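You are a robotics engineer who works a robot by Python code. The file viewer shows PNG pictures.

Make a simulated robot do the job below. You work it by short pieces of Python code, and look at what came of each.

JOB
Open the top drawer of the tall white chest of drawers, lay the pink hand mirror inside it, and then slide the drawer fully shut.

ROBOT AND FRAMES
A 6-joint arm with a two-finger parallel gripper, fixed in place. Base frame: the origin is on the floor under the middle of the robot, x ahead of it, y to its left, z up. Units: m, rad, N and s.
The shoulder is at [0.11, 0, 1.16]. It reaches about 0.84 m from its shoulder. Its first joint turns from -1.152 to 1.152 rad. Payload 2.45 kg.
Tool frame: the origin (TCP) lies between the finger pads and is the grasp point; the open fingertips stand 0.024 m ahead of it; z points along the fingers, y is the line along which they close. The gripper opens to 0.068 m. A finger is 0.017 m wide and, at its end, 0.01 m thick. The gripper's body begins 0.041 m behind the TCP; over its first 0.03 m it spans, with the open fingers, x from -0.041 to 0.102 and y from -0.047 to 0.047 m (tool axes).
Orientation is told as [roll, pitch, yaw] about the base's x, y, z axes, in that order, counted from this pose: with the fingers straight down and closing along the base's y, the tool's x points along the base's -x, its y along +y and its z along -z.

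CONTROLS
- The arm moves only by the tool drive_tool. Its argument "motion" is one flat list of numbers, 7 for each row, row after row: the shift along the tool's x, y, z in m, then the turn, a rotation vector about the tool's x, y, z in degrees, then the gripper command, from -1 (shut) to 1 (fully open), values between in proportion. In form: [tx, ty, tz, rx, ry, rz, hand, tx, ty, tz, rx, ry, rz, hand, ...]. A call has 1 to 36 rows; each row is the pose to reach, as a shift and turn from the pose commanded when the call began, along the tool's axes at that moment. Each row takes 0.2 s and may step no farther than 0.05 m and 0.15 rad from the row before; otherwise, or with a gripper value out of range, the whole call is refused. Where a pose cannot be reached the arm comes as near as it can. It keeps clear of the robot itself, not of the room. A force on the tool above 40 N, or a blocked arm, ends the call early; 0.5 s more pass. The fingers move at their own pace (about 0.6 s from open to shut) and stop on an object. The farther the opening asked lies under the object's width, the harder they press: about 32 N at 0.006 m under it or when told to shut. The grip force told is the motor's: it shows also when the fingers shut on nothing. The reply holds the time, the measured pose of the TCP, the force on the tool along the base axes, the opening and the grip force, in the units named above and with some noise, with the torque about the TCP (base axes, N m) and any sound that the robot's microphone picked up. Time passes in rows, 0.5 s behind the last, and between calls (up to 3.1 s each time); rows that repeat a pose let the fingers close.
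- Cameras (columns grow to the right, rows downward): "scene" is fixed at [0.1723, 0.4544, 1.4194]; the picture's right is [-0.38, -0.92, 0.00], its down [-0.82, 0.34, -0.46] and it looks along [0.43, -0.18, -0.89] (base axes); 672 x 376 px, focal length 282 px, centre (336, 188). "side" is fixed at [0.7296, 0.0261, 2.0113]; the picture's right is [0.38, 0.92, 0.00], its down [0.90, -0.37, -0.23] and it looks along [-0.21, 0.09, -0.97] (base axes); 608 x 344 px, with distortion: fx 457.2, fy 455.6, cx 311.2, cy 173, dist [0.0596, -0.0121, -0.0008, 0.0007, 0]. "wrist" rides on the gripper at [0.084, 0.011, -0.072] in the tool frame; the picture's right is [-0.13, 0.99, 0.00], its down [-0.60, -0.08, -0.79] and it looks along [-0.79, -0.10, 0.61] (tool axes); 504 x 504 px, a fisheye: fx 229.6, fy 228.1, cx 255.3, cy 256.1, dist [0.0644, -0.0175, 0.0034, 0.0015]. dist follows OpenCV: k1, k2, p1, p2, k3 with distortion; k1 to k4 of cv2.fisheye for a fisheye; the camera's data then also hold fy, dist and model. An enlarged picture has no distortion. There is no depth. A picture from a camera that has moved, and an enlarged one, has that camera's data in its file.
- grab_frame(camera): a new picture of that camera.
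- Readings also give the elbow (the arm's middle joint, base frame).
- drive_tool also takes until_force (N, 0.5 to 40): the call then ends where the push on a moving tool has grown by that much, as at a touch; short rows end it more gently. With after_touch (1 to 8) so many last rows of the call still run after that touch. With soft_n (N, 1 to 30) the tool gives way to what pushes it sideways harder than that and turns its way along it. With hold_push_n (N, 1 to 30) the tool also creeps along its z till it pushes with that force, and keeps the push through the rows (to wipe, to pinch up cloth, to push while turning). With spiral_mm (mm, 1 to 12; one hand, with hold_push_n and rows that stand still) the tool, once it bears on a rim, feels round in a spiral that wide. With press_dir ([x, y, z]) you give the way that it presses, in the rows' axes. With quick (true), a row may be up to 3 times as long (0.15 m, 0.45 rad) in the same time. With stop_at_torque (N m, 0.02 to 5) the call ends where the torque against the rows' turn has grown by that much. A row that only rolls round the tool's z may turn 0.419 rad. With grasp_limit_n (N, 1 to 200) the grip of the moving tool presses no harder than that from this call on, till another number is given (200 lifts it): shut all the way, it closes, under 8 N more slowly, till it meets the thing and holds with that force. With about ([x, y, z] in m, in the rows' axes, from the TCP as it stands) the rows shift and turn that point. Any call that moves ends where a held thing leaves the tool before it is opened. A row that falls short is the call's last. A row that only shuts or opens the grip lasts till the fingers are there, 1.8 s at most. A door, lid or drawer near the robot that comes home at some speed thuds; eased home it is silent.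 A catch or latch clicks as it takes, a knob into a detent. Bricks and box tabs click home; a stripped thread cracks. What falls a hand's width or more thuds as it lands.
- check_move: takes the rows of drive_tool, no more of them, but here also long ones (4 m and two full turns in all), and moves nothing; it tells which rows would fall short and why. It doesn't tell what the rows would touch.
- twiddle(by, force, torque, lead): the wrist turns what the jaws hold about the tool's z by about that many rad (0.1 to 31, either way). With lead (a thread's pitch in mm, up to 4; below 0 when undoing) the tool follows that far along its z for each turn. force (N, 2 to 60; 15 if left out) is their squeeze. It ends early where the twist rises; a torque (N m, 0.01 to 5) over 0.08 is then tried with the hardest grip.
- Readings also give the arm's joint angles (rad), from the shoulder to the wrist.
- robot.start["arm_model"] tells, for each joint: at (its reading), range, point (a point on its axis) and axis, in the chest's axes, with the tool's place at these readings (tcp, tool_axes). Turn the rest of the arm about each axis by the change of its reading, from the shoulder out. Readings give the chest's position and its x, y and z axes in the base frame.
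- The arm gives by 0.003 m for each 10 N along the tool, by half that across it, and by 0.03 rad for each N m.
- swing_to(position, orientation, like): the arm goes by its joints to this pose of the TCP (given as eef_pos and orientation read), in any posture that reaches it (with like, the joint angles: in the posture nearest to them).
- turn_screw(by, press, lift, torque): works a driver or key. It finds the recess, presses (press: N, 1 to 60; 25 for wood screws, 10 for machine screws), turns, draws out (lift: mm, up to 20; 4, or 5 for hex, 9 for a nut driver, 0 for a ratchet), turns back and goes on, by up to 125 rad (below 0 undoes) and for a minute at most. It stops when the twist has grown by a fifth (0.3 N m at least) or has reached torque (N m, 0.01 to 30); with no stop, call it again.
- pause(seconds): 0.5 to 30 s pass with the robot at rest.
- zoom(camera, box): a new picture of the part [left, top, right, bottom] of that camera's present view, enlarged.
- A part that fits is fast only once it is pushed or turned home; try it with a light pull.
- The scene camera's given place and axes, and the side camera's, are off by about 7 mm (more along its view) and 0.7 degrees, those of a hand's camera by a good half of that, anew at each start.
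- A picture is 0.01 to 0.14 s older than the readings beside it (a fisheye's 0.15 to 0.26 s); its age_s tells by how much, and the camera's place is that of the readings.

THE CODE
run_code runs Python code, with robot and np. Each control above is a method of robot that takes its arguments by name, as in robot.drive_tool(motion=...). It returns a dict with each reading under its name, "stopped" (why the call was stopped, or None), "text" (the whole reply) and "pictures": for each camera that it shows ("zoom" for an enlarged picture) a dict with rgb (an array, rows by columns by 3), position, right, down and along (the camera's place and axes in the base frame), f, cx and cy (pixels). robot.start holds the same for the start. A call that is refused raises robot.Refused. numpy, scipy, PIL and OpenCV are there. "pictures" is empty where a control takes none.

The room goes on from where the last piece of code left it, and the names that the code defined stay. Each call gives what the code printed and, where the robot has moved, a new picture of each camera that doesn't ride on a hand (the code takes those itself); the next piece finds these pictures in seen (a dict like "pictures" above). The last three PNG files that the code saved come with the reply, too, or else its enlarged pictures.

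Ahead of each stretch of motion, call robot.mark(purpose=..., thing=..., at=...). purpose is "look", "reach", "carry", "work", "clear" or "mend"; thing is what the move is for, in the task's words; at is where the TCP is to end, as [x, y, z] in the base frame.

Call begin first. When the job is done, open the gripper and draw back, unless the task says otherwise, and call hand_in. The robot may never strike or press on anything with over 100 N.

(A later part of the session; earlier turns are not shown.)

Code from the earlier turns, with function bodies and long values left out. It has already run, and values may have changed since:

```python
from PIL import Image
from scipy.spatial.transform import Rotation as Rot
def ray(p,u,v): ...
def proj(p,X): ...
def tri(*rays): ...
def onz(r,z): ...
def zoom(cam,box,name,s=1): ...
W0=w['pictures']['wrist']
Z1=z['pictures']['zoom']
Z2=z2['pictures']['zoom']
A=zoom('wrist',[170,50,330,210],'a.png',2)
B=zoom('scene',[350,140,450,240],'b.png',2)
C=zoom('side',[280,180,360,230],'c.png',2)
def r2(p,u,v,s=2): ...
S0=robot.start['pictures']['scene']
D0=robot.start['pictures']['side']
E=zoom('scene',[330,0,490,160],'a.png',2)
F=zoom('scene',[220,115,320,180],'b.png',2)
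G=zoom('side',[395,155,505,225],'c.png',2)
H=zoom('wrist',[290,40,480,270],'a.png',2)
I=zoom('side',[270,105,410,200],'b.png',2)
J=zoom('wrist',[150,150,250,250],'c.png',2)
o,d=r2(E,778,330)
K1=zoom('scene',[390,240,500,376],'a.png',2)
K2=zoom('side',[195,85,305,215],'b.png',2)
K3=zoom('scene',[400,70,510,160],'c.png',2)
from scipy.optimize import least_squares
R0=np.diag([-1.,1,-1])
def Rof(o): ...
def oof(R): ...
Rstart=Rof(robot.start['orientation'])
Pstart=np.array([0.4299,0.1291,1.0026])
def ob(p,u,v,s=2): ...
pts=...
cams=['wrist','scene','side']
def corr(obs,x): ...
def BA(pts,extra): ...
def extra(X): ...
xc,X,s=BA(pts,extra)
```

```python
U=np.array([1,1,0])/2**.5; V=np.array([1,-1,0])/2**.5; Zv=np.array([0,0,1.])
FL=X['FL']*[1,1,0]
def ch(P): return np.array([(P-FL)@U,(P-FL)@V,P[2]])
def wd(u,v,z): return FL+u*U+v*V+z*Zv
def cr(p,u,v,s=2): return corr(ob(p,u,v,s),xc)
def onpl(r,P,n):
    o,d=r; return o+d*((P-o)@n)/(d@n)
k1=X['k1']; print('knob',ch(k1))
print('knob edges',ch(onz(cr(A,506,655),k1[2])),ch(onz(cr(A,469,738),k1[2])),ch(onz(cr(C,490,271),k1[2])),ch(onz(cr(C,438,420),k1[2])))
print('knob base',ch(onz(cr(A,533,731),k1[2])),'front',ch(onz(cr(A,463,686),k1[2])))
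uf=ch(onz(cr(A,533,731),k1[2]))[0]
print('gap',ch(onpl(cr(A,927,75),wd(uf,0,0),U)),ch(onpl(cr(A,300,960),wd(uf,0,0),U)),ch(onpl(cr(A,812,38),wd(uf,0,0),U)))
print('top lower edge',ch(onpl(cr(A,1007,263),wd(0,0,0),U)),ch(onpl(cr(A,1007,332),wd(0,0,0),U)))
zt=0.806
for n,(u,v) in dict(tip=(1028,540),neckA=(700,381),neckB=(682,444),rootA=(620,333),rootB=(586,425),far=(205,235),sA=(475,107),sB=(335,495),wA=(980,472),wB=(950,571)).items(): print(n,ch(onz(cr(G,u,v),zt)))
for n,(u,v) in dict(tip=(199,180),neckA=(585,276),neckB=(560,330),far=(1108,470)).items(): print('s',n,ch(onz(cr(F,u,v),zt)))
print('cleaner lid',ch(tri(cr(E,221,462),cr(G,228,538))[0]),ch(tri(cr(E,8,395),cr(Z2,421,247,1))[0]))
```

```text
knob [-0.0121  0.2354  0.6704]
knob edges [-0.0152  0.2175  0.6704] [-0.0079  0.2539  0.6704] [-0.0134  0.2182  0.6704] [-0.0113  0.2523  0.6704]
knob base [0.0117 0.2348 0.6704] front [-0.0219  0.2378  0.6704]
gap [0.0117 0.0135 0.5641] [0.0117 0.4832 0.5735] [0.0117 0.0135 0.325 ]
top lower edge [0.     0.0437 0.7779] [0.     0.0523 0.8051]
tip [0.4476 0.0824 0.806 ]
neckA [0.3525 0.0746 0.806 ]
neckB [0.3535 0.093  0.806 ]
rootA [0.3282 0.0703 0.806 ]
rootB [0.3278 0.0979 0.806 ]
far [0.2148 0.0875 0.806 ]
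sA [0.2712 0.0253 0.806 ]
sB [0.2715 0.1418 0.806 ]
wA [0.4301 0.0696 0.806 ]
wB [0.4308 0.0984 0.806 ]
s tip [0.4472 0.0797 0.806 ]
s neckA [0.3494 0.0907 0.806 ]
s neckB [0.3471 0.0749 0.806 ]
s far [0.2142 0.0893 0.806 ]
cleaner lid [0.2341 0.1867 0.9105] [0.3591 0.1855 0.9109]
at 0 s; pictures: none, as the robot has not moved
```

```python
am=robot.start['arm_model']; q0=np.array(am['at']); CH=np.array(robot.start['chest position'])
lim=np.array(am['range']); idx=[0,1,3,4,5,6]
def FK(q,allp=False):
    R=np.eye(3);t=np.zeros(3);P=[]
    for i in idx:
        a=np.array(am['axis'][i]);a=a/np.linalg.norm(a);p=np.array(am['point'][i])
        P.append(R@p+t+CH)
        Ri=Rot.from_rotvec(a*(q[i]-q0[i])).as_matrix()
        t=t+R@(p-Ri@p);R=R@Ri
    T=R@np.array(am['tcp'])+t+CH; RR=R@R0
    return (T,RR,P) if allp else (T,RR)
def IK(P,R,qi):
    def f(x):
        q=np.zeros(7);q[idx]=x;T,RR=FK(q)
        return np.r_[T-P,0.3*Rot.from_matrix(RR@R.T).as_rotvec()]
    s=least_squares(f,np.array(qi)[idx],method='lm');q=np.zeros(7);q[idx]=s.x
    return q,np.linalg.norm(s.fun)
def Rt(az,down,roll=0):
    # fingers point to azimuth az, 'down' deg below level; roll 0: camera under, 180: camera on top
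    return Rof([0,-np.radians(90-down),np.radians(az)])@Rot.from_euler('z',roll,degrees=True).as_matrix()
for dn in (15,25,35):
  for roll in (0,180):
    q=np.array([0,1.5,0,1.5,-1,-.8,1.+roll/60])
    for pull in (0,.12,.25):
        q,e=IK(wd(-.017-pull,.2354,.6704),Rt(45,dn,roll),q);print('knob',dn,roll,pull,q.round(2),round(e,4),FK(q,True)[2][2].round(2))
for dn in (55,50,45,40):
    R=Rt(44,dn,180);P=wd(.35,.0835,.803)-R[:,2]*.02
    q,e=IK(P,R,[-.66,1.6,0,.5,0,.3,3.1]);print('mir',dn,q.round(2),round(e,4))
for az in (-45,135):
  for v in (.15,.25,.35,.45):
    R=Rt(az,48,180);P=wd(-.11,v,.6)
    q,e=IK(P,R,[0,1.6,0,1.5,1,-.6,2]);print('place',az,v,q.round(2),round(e,4),ch(FK(q,True)[2][2]).round(2))
# camera housing corners
for uv in [(814,592),(890,622),(1000,612),(1020,490),(915,505),(836,476)]:
    print(uv,[ (Rstart.T@(onz(cr(K3,*uv),Pstart[2]+h)-Pstart)).round(3) for h in (.055,.065,.09)])
```

```text
knob 15 0 0 [ 0.11  1.8   0.    1.44 -0.87 -1.38 -0.08] 0.0 [ 0.41 -0.03  1.06]
knob 15 0 0.12 [ 0.51  1.82  0.    1.59 -1.24 -1.39 -0.26] 0.0 [ 0.37 -0.15  1.06]
knob 15 0 0.25 [ 1.06  1.82  0.    1.59 -1.77 -1.25 -0.27] 0.0 [ 0.26 -0.26  1.06]
knob 15 180 0 [ 0.11  1.8   0.    1.44 -0.87 -1.38  3.06] 0.0 [ 0.41 -0.03  1.06]
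knob 15 180 0.12 [ 0.51  1.82  0.    1.59 -1.24 -1.39  2.88] 0.0 [ 0.37 -0.15  1.06]
knob 15 180 0.25 [ 1.06  1.82  0.    1.59 -1.77 -1.25  2.87] 0.0 [ 0.26 -0.26  1.06]
knob 25 0 0 [ 0.08  1.71  0.    1.54 -0.83 -1.21 -0.09] 0.0 [ 0.42 -0.02  1.09]
knob 25 0 0.12 [ 0.47  1.73  0.    1.69 -1.15 -1.24 -0.28] 0.0 [ 0.39 -0.14  1.08]
knob 25 0 0.25 [ 1.02  1.73  0.    1.71 -1.66 -1.09 -0.33] 0.0 [ 0.27 -0.26  1.08]
knob 25 180 0 [ 0.08  1.71  0.    1.54 -0.83 -1.21  3.05] 0.0 [ 0.42 -0.02  1.09]
knob 25 180 0.12 [ 0.47  1.73  0.    1.69 -1.15 -1.24  2.86] 0.0 [ 0.39 -0.14  1.08]
knob 25 180 0.25 [ 1.02  1.73  0.    1.71 -1.66 -1.09  2.82] 0.0 [ 0.27 -0.26  1.08]
knob 35 0 0 [ 0.04  1.62  0.    1.61 -0.78 -1.02 -0.08] 0.0 [ 0.43 -0.01  1.12]
knob 35 0 0.12 [ 0.41  1.64  0.    1.78 -1.04 -1.08 -0.29] 0.0 [ 0.4  -0.12  1.11]
knob 35 0 0.25 [ 0.95  1.65  0.    1.81 -1.51 -0.94 -0.39] 0.0 [ 0.29 -0.26  1.11]
knob 35 180 0 [ 0.04  1.62  0.    1.61 -0.78 -1.02  3.06] 0.0 [ 0.43 -0.01  1.12]
knob 35 180 0.12 [ 0.41  1.64  0.    1.78 -1.04 -1.08  2.85] 0.0 [ 0.4  -0.12  1.11]
knob 35 180 0.25 [ 0.95  1.65  0.    1.81 -1.51 -0.94  2.75] 0.0 [ 0.29 -0.26  1.11]
mir 55 [-0.66  1.55  0.    0.63  0.17  0.36  2.89] 0.0
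mir 50 [-0.66  1.51  0.    0.74  0.36  0.2   2.71] 0.0
mir 45 [-0.66  1.5   0.    0.82  1.12  0.09  1.95] 0.0
mir 40 [-0.66  1.49  0.    0.88 -0.7  -0.13  3.77] 0.0
place -45 0.15 [-0.69  1.76  0.    1.59  1.26 -0.77  3.43] 0.0 [-0.07  0.04  1.07]
place -45 0.25 [-0.34  1.75  0.    1.52  1.01 -0.79  3.3 ] 0.0 [-0.1   0.14  1.08]
place -45 0.35 [-0.08  1.76  0.    1.35  0.89 -0.71  3.1 ] 0.0 [-0.14  0.21  1.07]
place -45 0.45 [ 0.11  1.82  0.    1.05  0.94 -0.55  2.82] 0.0 [-0.18  0.24  1.05]
place 135 0.15 [-0.    1.77  0.    1.26 -2.43 -0.82  3.25] 0.0 [-0.16  0.22  1.07]
place 135 0.25 [ 0.16  1.87  0.    0.89 -2.67 -1.06  3.39] 0.0 [-0.2   0.24  1.04]
place 135 0.35 [ 0.27  2.16  0.    0.17 -2.8  -1.45  3.51] 0.0181 [-0.25  0.22  0.96]
place 135 0.45 [ 0.35  2.09  0.    0.17 -2.85 -1.43  3.47] 0.0795 [-0.26  0.24  0.98]
(814, 592) [array([ 0.085,  0.013, -0.055]), array([ 0.089,  0.022, -0.065]), array([ 0.101,  0.043, -0.09 ])]
(890, 622) [array([ 0.096,  0.004, -0.055]), array([ 0.1  ,  0.013, -0.065]), array([ 0.111,  0.035, -0.09 ])]
(1000, 612) [array([ 0.102, -0.017, -0.055]), array([ 0.106, -0.007, -0.065]), array([ 0.117,  0.016, -0.09 ])]
(1020, 490) [array([ 0.079, -0.039, -0.055]), array([ 0.084, -0.029, -0.065]), array([ 0.096, -0.004, -0.09 ])]
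(915, 505) [array([ 0.074, -0.017, -0.055]), array([ 0.079, -0.008, -0.065]), array([ 0.092,  0.015, -0.09 ])]
(836, 476) [array([ 0.062, -0.007, -0.055]), array([ 0.068,  0.002, -0.065]), array([ 0.081,  0.025, -0.09 ])]
at 0 s; pictures: none, as the robot has not moved
```

```python
import itertools
GP=np.array([p for p in itertools.product((-.0085,.0085),(-.044,.044),(.024,))]+list(itertools.product((-.041,.041),(-.055,.055),(-.041,)))+list(itertools.product((-.07,),(-.03,.03),(-.071,-.11)))+list(itertools.product((.085,),(-.005,.03),(-.058,)))+list(itertools.product((.112,),(-.005,.03),(-.075,))))
def gp(P,R): return np.array([ch(P+R@g) for g in GP])
DN=28
Rk=Rt(45,DN); Kc=wd(-.012,.2354,.6704)
Ppre=Kc-Rk[:,2]*0.075
qpre,e=IK(Ppre,Rk,[.2,1.7,0,1.6,-.9,-1.2,-.1]);print(qpre,e,Ppre)
qs=np.array(robot.start['joint angles'])
for t in np.linspace(0,1,11):
    T,R=FK(qs+(qpre-qs)*t);g=gp(T,R);print(round(t,1),ch(T).round(3),g[g[:,0].argmax()].round(3))
```

```text
[ 0.2416  1.5784  0.      1.7882 -0.9416 -1.2071 -0.2059] 2.1184332541191149e-16 [0.4812 0.0466 0.7056]
0.0 [-0.056  0.141  1.003] [0.015 0.169 1.074]
0.1 [-0.041  0.18   0.969] [0.026 0.196 1.047]
0.2 [-0.03   0.214  0.935] [0.032 0.219 1.018]
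0.3 [-0.024  0.242  0.9  ] [0.033 0.237 0.987]
0.4 [-0.021  0.264  0.865] [0.027 0.249 0.956]
0.5 [-0.022  0.277  0.83 ] [0.016 0.255 0.924]
0.6 [-0.027  0.283  0.797] [0.003 0.246 0.78 ]
0.7 [-0.036  0.281  0.767] [-0.007  0.242  0.753]
0.8 [-0.047  0.272  0.741] [-0.02  0.23  0.73]
0.9 [-0.061  0.256  0.721] [-0.035  0.213  0.713]
1.0 [-0.078  0.235  0.706] [-0.053  0.279  0.702]
at 0 s; pictures: none, as the robot has not moved
```

```python
cmd=dict(P=FK(q0)[0].copy(),R=R0.copy(),q=qs.copy())
def rows_of(poses):
    m=[]
    for P,R,g in poses:
        m+=list(cmd['R'].T@(P-cmd['P']))+list(np.degrees(Rot.from_matrix(cmd['R'].T@R).as_rotvec()))+[g]
    return [float(x) for x in m]
def steps(poses):
    Pp,Rp=cmd['P'],cmd['R'];a=[];b=[]
    for P,R,g in poses:
        a.append(np.linalg.norm(P-Pp));b.append(Rot.from_matrix(Rp.T@R).magnitude());Pp,Rp=P,R
    return len(poses),round(max(a),4),round(max(b),4)
def show(poses):
    q=cmd['q']
    for P,R,g in poses:
        q,e=IK(P,R,q);G_=gp(P,R)
        print(ch(P).round(3),q[idx].round(2),round(e,4),'umax',G_[G_[:,0].argmax()].round(3),'zmin',G_[G_[:,2].argmin()].round(3),round(g,2))
    print(steps(poses)); print(robot.check_move(motion=rows_of(poses))['text'])
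def go(poses,**kw):
    r=robot.drive_tool(motion=rows_of(poses),**kw)
    print(r['text']); cmd['q']=np.array(r['joint angles'])
    if r['stopped'] is None and 'soft_n' not in kw: cmd['P'],cmd['R']=poses[-1][0].copy(),poses[-1][1].copy()
    else: cmd['P'],cmd['R']=np.array(r['eef_pos']),Rof(r['orientation'])
    print('chest coords',ch(np.array(r['eef_pos'])),'err',np.array(r['eef_pos'])-poses[-1][0],Rot.from_matrix(Rof(r['orientation'])@poses[-1][1].T).as_rotvec())
    return r
def ease(n,a=.25):
    t=np.linspace(0,1,1001);v=np.minimum(1,np.minimum(t,1-t)/a);s=np.cumsum(v);s=(s-s[0])/(s[-1]-s[0])
    return np.interp(np.arange(1,n+1)/n,t,s)
def bez(c,t):
    c=[np.array(x,float) for x in c]
    while len(c)>1: c=[a*(1-t)+b*t for a,b in zip(c,c[1:])]
    return c[0]
def wristpose(P,qw,qi):
    def f(x):
        q=np.r_[x[0],x[1],0,x[2],qw];return FK(q)[0]-P
    x=least_squares(f,np.array(qi)[[0,1,3]],method='lm').x
    q=np.r_[x[0],x[1],0,x[2],qw];return q,FK(q)[1]
c=[cmd['P'],wd(-.09,.18,.90),wd(-.115,.2354,.75),Ppre]
path=[];q=qs
for t in ease(15):
    P=bez(c,t);q,R=wristpose(P,q0[4:]+(qpre[4:]-q0[4:])*t,q);path.append((P,R,1.0))
show(path)
```

```text
[-0.057  0.142  0.999] [-0.38  0.34  2.23 -0.01  0.56  0.38] 0.0 umax [0.013 0.169 1.071] zmin [-0.033  0.105  0.975] 1.0
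[-0.061  0.146  0.988] [-0.37  0.36  2.25 -0.04  0.5   0.36] 0.0 umax [0.01  0.168 1.061] zmin [-0.038  0.109  0.963] 1.0
[-0.067  0.154  0.968] [-0.36  0.41  2.28 -0.1   0.39  0.32] 0.0 umax [0.004 0.168 1.044] zmin [-0.045  0.115  0.943] 1.0
[-0.074  0.164  0.94 ] [-0.32  0.48  2.31 -0.18  0.24  0.27] 0.0 umax [-0.005  0.17   1.018] zmin [-0.056  0.125  0.914] 1.0
[-0.081  0.176  0.909] [-0.27  0.58  2.32 -0.26  0.09  0.22] 0.0 umax [-0.015  0.174  0.99 ] zmin [-0.065  0.135  0.883] 1.0
[-0.087  0.187  0.878] [-0.21  0.69  2.31 -0.35 -0.07  0.17] 0.0 umax [-0.026  0.179  0.962] zmin [-0.073  0.145  0.852] 1.0
[-0.092  0.198  0.847] [-0.14  0.81  2.28 -0.43 -0.23  0.11] 0.0 umax [-0.037  0.186  0.935] zmin [-0.108  0.239  0.821] 1.0
[-0.095  0.208  0.817] [-0.06  0.93  2.24 -0.51 -0.39  0.06] 0.0 umax [-0.049  0.193  0.91 ] zmin [-0.106  0.249  0.79 ] 1.0
[-0.096  0.217  0.789] [ 0.02  1.06  2.19 -0.6  -0.55  0.01] 0.0 umax [-0.061  0.2    0.886] zmin [-0.102  0.259  0.761] 1.0
[-0.096  0.224  0.764] [ 0.09  1.18  2.12 -0.68 -0.71 -0.04] 0.0 umax [-0.068  0.183  0.752] zmin [-0.096  0.267  0.736] 1.0
[-0.093  0.23   0.741] [ 0.15  1.31  2.03 -0.76 -0.87 -0.09] 0.0 umax [-0.066  0.188  0.732] zmin [-0.088  0.273  0.714] 1.0
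[-0.088  0.234  0.723] [ 0.2   1.43  1.94 -0.84 -1.02 -0.14] 0.0 umax [-0.061  0.191  0.717] zmin [-0.217  0.228  0.685] 1.0
[-0.083  0.235  0.713] [ 0.23  1.51  1.86 -0.9  -1.12 -0.18] 0.0 umax [-0.057  0.192  0.708] zmin [-0.207  0.235  0.66 ] 1.0
[-0.079  0.235  0.707] [ 0.24  1.56  1.81 -0.93 -1.19 -0.2 ] 0.0 umax [-0.054  0.192  0.703] zmin [-0.2    0.239  0.646] 1.0
[-0.078  0.235  0.706] [ 0.24  1.58  1.79 -0.94 -1.21 -0.21] 0.0 umax [-0.053  0.191  0.702] zmin [-0.197  0.24   0.642] 1.0
(15, np.float64(0.0338), 0.1515)
every row is in reach
at 0 s; pictures: scene, side
```

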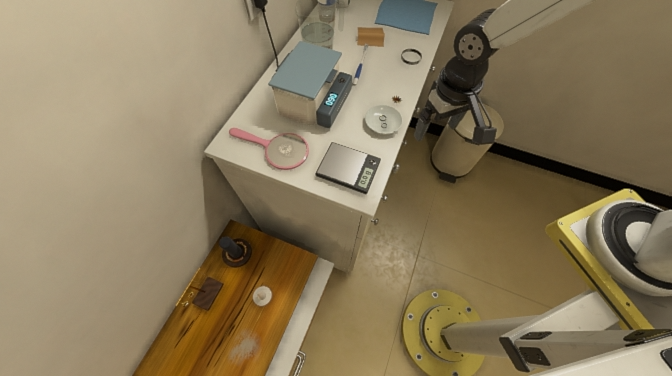

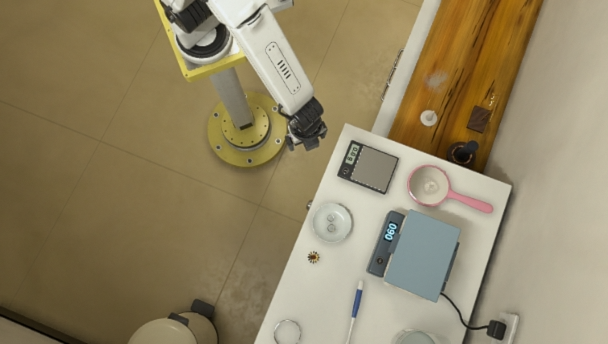

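```python
path=[];q=qs
for t in ease(17):
    P=bez(c,t);q,R=wristpose(P,q0[4:]+(qpre[4:]-q0[4:])*t,q);path.append((P,R,1.0));print(round(q[5],2),end=' ')
print(steps(path))
robot.mark(purpose='reach',thing='knob of the top drawer',at=[float(x) for x in Kc-Rk[:,2]*.006])
r=go(path)
def wrist(name='a.png'):
    r=robot.grab_frame(camera='wrist');p=r['pictures']['wrist'];p['cam']='wrist';p['R']=cmd['R'].copy()
    Image.fromarray(p['rgb']).resize((1008,1008),Image.LANCZOS).save(name);return p
def zm(cam,box,name):
    p=zoom(cam,box,name,2);p['cam']=cam
    if cam=='wrist':p['R']=cmd['R'].copy()
    return p
W1=wrist();print(proj(W1,Kc)*2)
```

```text
0.57 0.52 0.43 0.32 0.18 0.04 -0.1 -0.24 -0.38 -0.52 -0.66 -0.8 -0.94 -1.06 -1.14 -1.19 -1.21 (17, np.float64(0.0299), 0.137)
t: 3.8
eef_pos: [0.4801, 0.0471, 0.7049]
orientation: [0.008, -1.084, 0.784]
wrist_force: [0.9, 0.6, 0.2]
wrist_torque: [-0.05, 0.02, 0.01]
width: 0.0681
grasp_force: 0.1
joint angles: [0.244, 1.578, 0.0, 1.789, -0.949, -1.208, -0.202]
elbow: [0.416, -0.0774, 1.1303]
joints allow a turn about the tool's z of: [3.142, -2.793]
chest position: [0.1106, 0.0003, 1.1607]
chest axes: [[1.0, 0.0, 0.0], [0.0, 1.0, 0.0], [0.0, 0.0, 1.0]]
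chest coords [-0.0787  0.2342  0.7049] err [-0.0011  0.0005 -0.0007] [0.004  0.0013 0.0057]
[508.5882 330.932 ]
at 4 s; pictures: scene, side, a.png
```

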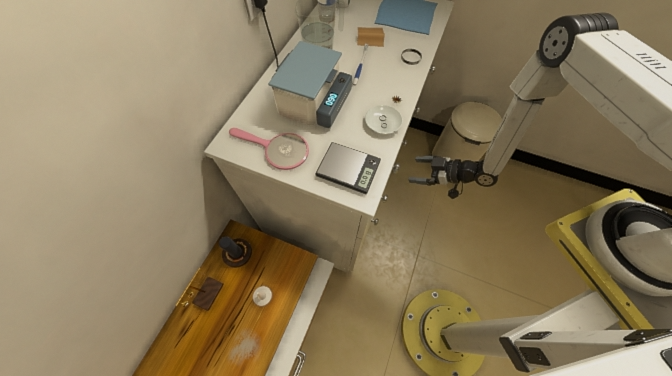

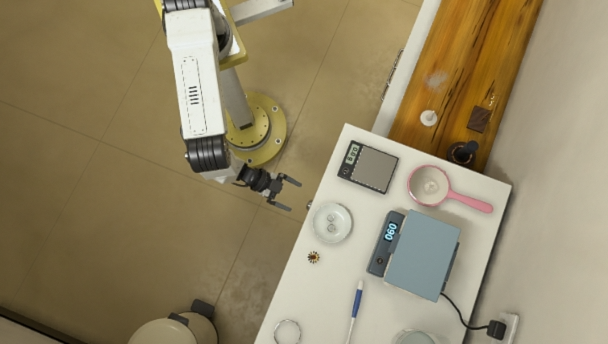

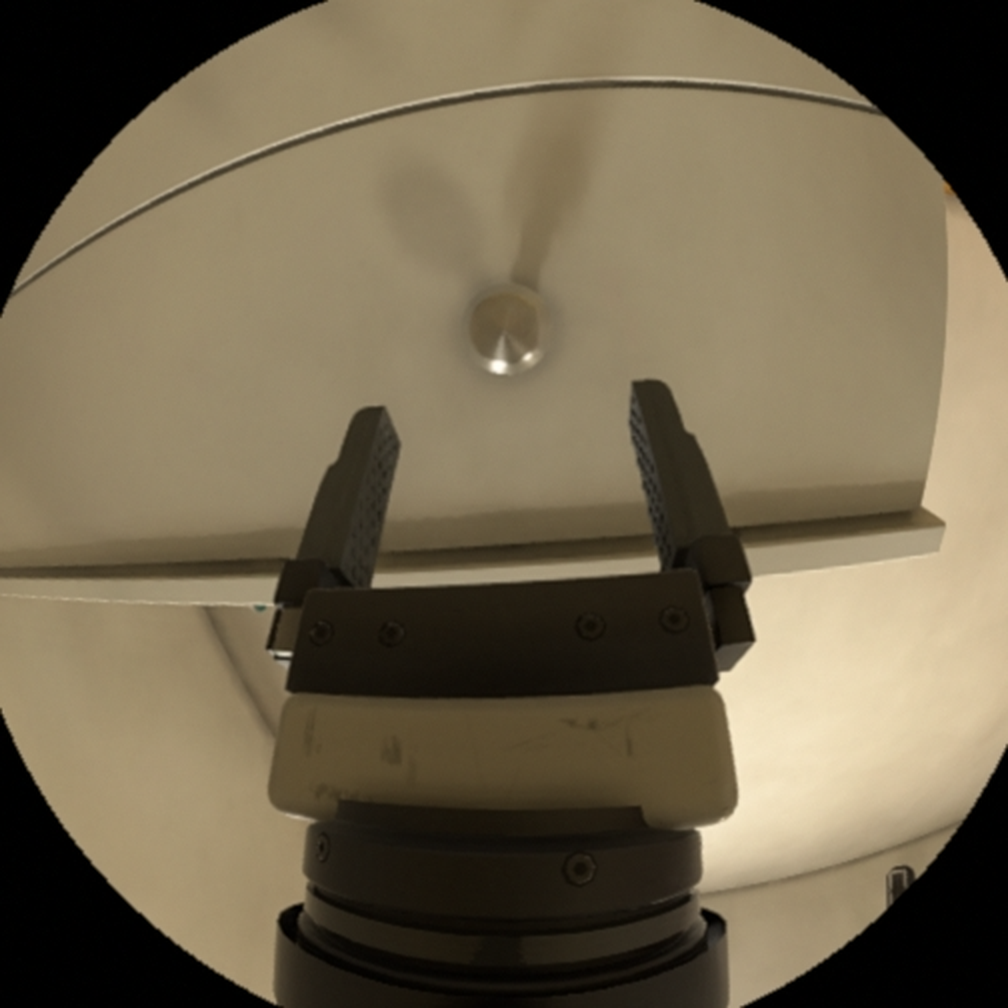

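```python
L=zm('wrist',[214,125,294,205],'a.png')
M=zm('side',[225,150,325,225],'b.png')
N=zm('scene',[380,140,500,205],'c.png')
kk,e=tri(cr(W1,509,330),*[corr(o,xc) for o in pts['k1']]);print(ch(kk),e)
print('corner',ch(tri(cr(W1,943,549),*[corr(o,xc) for o in pts['FL']])[0]))
print('front bottom',ch(onpl(cr(W1,540,90),wd(.012,0,0),U)),'front top',ch(onpl(cr(W1,520,543),wd(.012,0,0),U)),'top',ch(onpl(cr(W1,520,553),wd(0,0,0),U)),ch(onpl(cr(W1,800,568),wd(0,0,0),U)))
```

```text
[-0.0122  0.2353  0.6707] [0.0003, 0.0002, 0.0005, 0.0001]
corner [ 0.0002 -0.0003  0.7943]
front bottom [0.012  0.2132 0.5702] front top [0.012  0.2432 0.7711] top [-0.      0.2426  0.7699] [0.     0.1017 0.7924]
at 4 s; pictures: a.png, b.png, c.png
```

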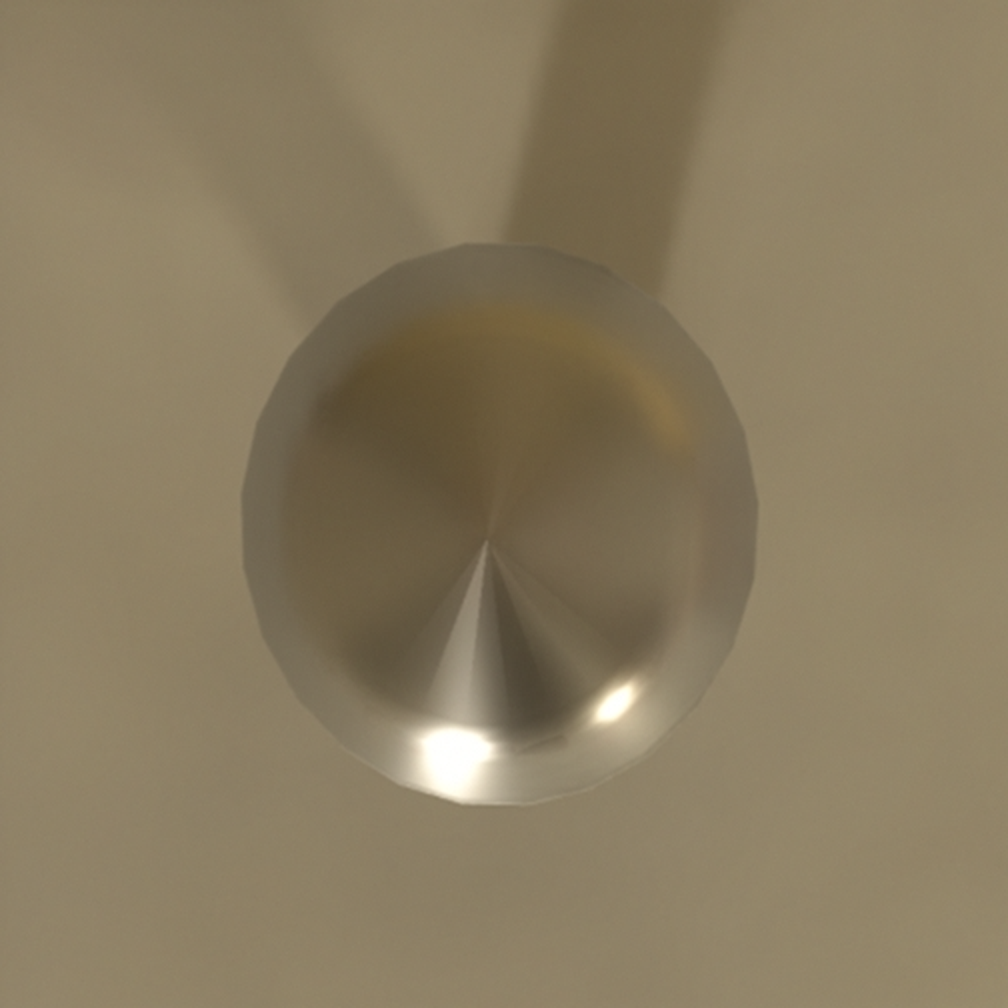

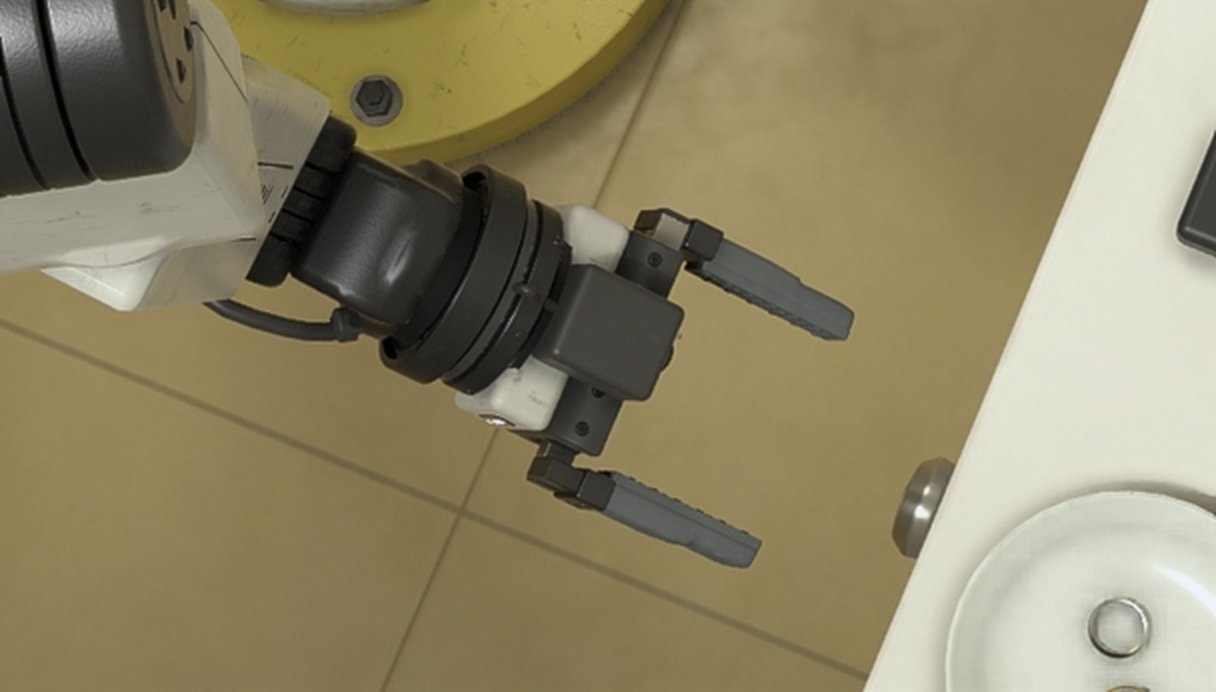

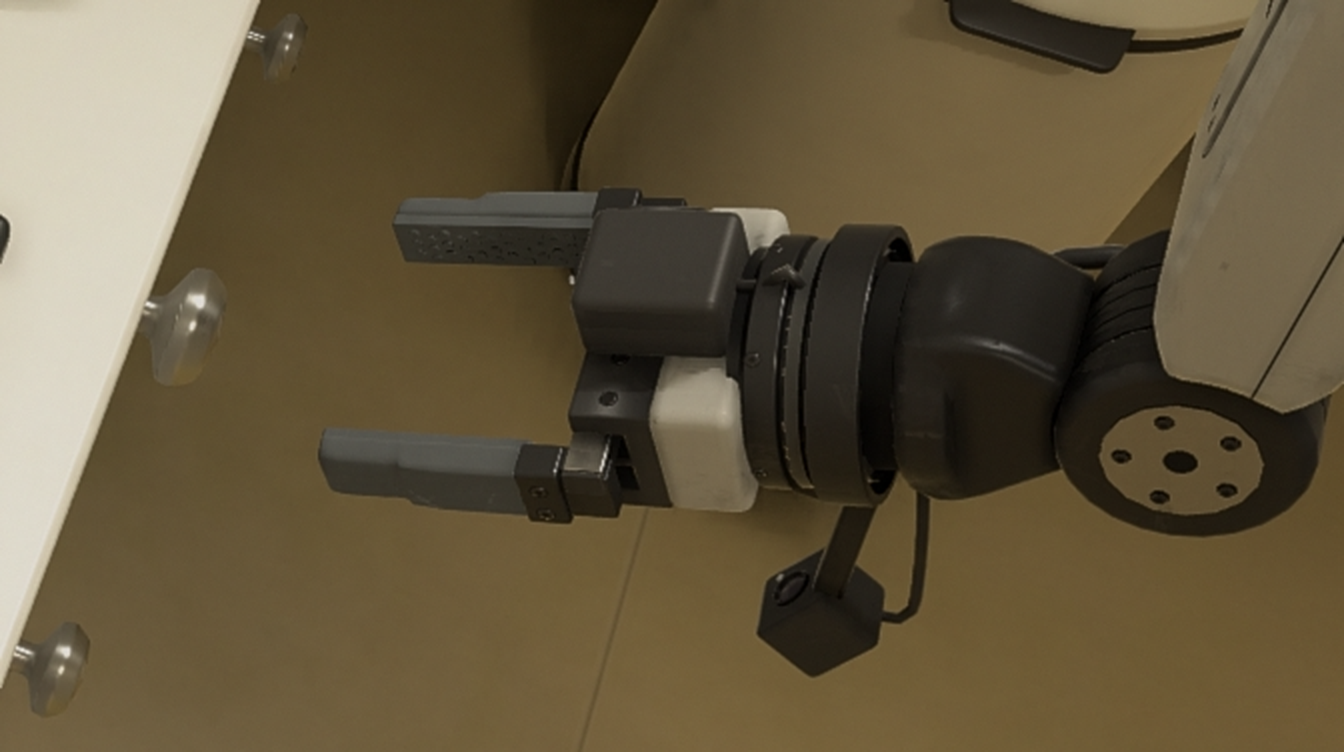

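```python
Pg=Kc-Rk[:,2]*.008
P0=cmd['P'].copy()
path=[(P0+(Pg-P0)*t,Rk,1.0-.4*t) for t in ease(5,.35)]+[(Pg,Rk,-1.0)]
robot.mark(purpose='reach',thing='knob of the top drawer',at=[float(x) for x in Pg])
r=go(path)
W2=wrist()
N=zm('scene',[360,135,480,200],'c.png')
PULL=.24
pull=[(Pg-U*PULL*t,Rk,-1.0) for t in ease(15,.3)]
show(pull)
```

```text
t: 6.1
eef_pos: [0.5226, 0.0884, 0.6717]
orientation: [0.009, -1.082, 0.773]
wrist_force: [1.7, -0.4, 0.2]
wrist_torque: [0.01, 0.0, -0.24]
width: 0.0341
grasp_force: 31.9
joint angles: [0.073, 1.672, 0.0, 1.58, -0.815, -1.159, -0.087]
elbow: [0.4201, -0.0239, 1.0987]
joints allow a turn about the tool's z of: [2.967, -2.793]
chest position: [0.1106, 0.0003, 1.1607]
chest axes: [[1.0, 0.0, 0.0], [0.0, 1.0, 0.0], [0.0, 0.0, 1.0]]
chest coords [-0.0194  0.2351  0.6717] err [-0.0005 -0.     -0.0025] [ 0.0029  0.003  -0.0045]
[-0.022  0.235  0.674] [ 0.08  1.67  1.59 -0.82 -1.16 -0.1 ] 0.0 umax [0.004 0.279 0.67 ] zmin [-0.14  0.24  0.61] -1.0
[-0.029  0.235  0.674] [ 0.1   1.67  1.6  -0.84 -1.17 -0.11] 0.0 umax [-0.004  0.279  0.67 ] zmin [-0.148  0.24   0.61 ] -1.0
[-0.042  0.235  0.674] [ 0.13  1.67  1.62 -0.86 -1.18 -0.13] 0.0 umax [-0.017  0.279  0.67 ] zmin [-0.161  0.24   0.61 ] -1.0
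[-0.06   0.235  0.674] [ 0.19  1.67  1.65 -0.9  -1.19 -0.16] 0.0 umax [-0.035  0.279  0.67 ] zmin [-0.179  0.24   0.61 ] -1.0
[-0.082  0.235  0.674] [ 0.25  1.68  1.68 -0.96 -1.2  -0.2 ] 0.0 umax [-0.057  0.279  0.67 ] zmin [-0.201  0.24   0.61 ] -1.0
[-0.105  0.235  0.674] [ 0.33  1.68  1.71 -1.02 -1.2  -0.24] 0.0 umax [-0.08   0.279  0.67 ] zmin [-0.224  0.24   0.61 ] -1.0
[-0.128  0.235  0.674] [ 0.42  1.69  1.73 -1.08 -1.2  -0.27] 0.0 umax [-0.103  0.279  0.67 ] zmin [-0.247  0.24   0.61 ] -1.0
[-0.151  0.235  0.674] [ 0.5   1.69  1.74 -1.16 -1.18 -0.31] 0.0 umax [-0.125  0.279  0.67 ] zmin [-0.269  0.24   0.61 ] -1.0
[-0.174  0.235  0.674] [ 0.6   1.7   1.76 -1.24 -1.16 -0.33] 0.0 umax [-0.148  0.279  0.67 ] zmin [-0.292  0.24   0.61 ] -1.0
[-0.196  0.235  0.674] [ 0.7   1.7   1.76 -1.32 -1.14 -0.35] 0.0 umax [-0.171  0.279  0.67 ] zmin [-0.315  0.24   0.61 ] -1.0
[-0.219  0.235  0.674] [ 0.79  1.7   1.76 -1.41 -1.11 -0.36] 0.0 umax [-0.193  0.279  0.67 ] zmin [-0.337  0.24   0.61 ] -1.0
[-0.236  0.235  0.674] [ 0.87  1.7   1.76 -1.48 -1.08 -0.36] 0.0 umax [-0.211  0.279  0.67 ] zmin [-0.355  0.24   0.61 ] -1.0
[-0.249  0.235  0.674] [ 0.92  1.7   1.76 -1.54 -1.07 -0.36] 0.0 umax [-0.224  0.279  0.67 ] zmin [-0.368  0.24   0.61 ] -1.0
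[-0.257  0.235  0.674] [ 0.96  1.7   1.76 -1.57 -1.06 -0.36] 0.0 umax [-0.231  0.279  0.67 ] zmin [-0.375  0.24   0.61 ] -1.0
[-0.259  0.235  0.674] [ 0.97  1.7   1.76 -1.58 -1.05 -0.35] 0.0 umax [-0.234  0.279  0.67 ] zmin [-0.378  0.24   0.61 ] -1.0
(15, np.float64(0.0229), 0.0)
every row is in reach
at 6 s; pictures: scene, side, a.png, c.png
```

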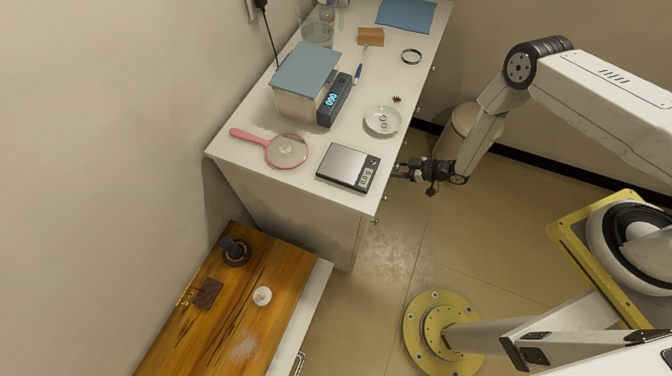

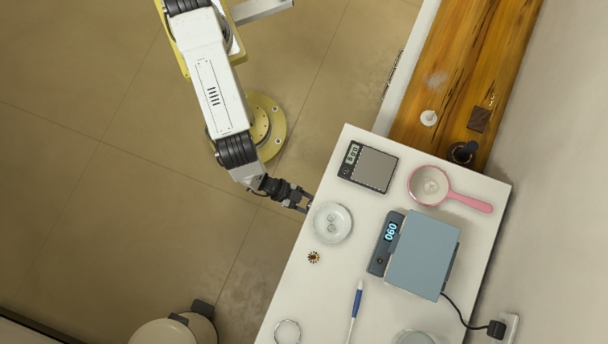

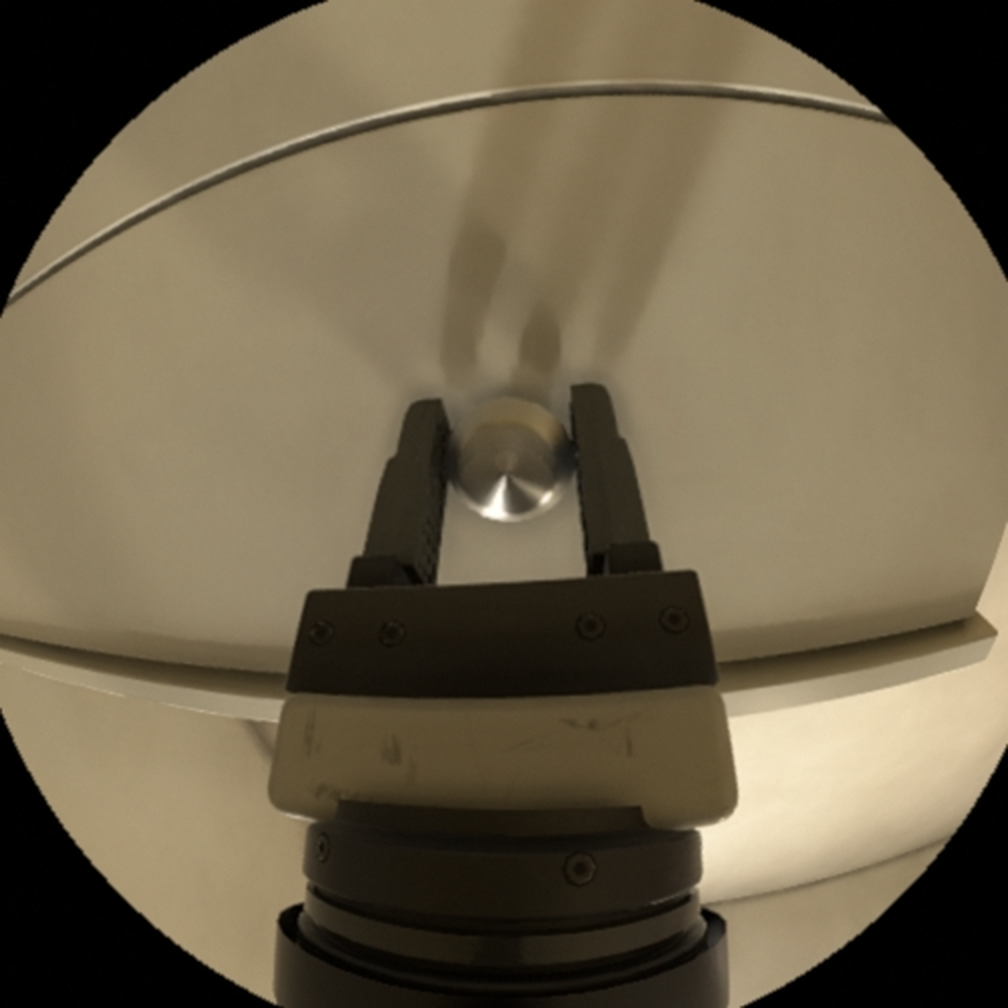

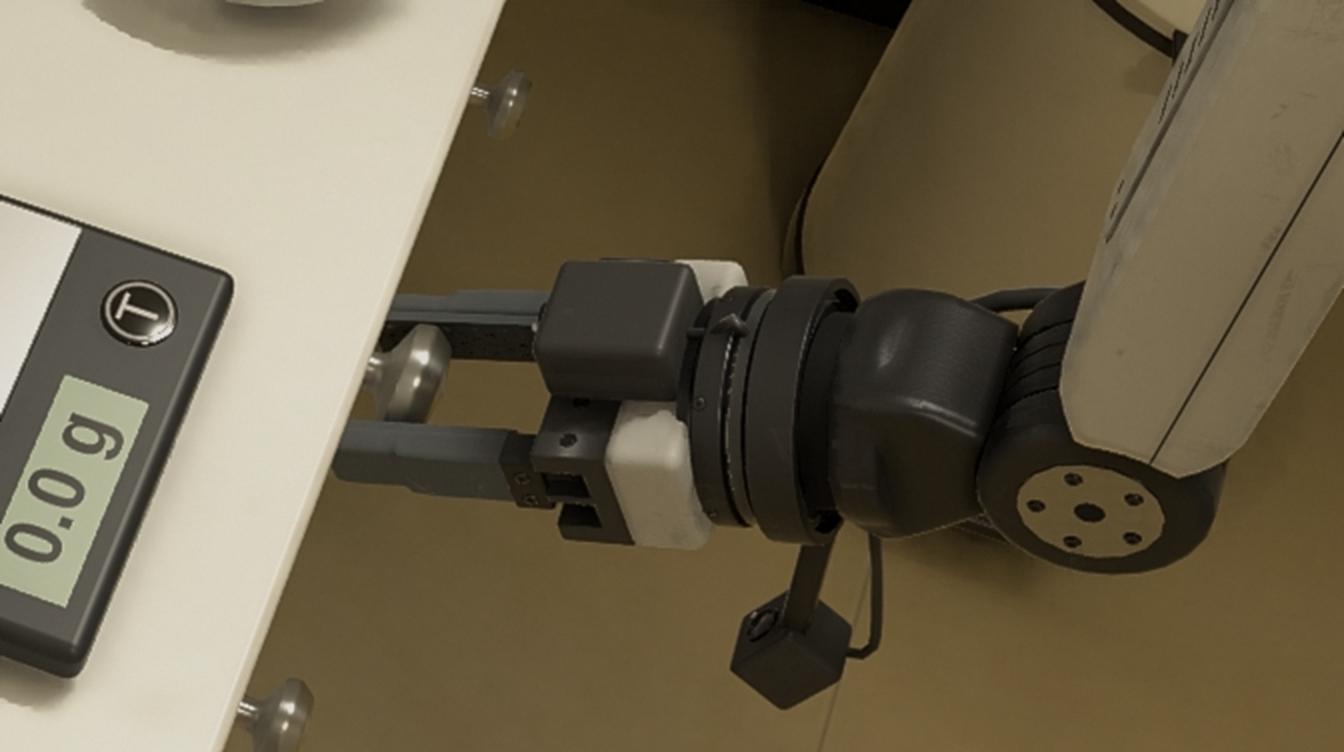

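```python
S=seen['scene'];S['cam']='scene'
b,e=tri(cr(W0,215,383),cr(S,477,122,1));print(ch(b),e)
```

```text
[-0.3512  1.0489  0.1678] [0.0023, 0.0023]
at 6 s; pictures: none, as the robot has not moved
```

```python
robot.mark(purpose='work',thing='top drawer (pull open)',at=[float(x) for x in pull[-1][0]])
r=go(pull,soft_n=10)
W3=wrist()
M=zm('side',[190,90,370,344],'b.png')
N=zm('scene',[340,30,540,270],'c.png')
```

```text
t: 9.6
eef_pos: [0.3554, -0.0805, 0.6724]
orientation: [0.005, -1.081, 0.79]
wrist_force: [7.4, -0.2, 0.5]
wrist_torque: [0.07, 0.08, 0.24]
width: 0.0341
grasp_force: 32.2
joint angles: [0.958, 1.698, 0.0, 1.751, -1.583, -1.051, -0.346]
elbow: [0.2901, -0.2568, 1.0917]
joints allow a turn about the tool's z of: [3.316, -2.618]
chest position: [0.1107, 0.0003, 1.1607]
chest axes: [[1.0, 0.0, -0.0001], [0.0, 1.0, 0.0], [0.0001, 0.0, 1.0]]
chest coords [-0.2571  0.2363  0.6724] err [ 0.002   0.0008 -0.0018] [0.0009 0.0024 0.009 ]
at 10 s; pictures: scene, side, a.png, b.png, c.png
```

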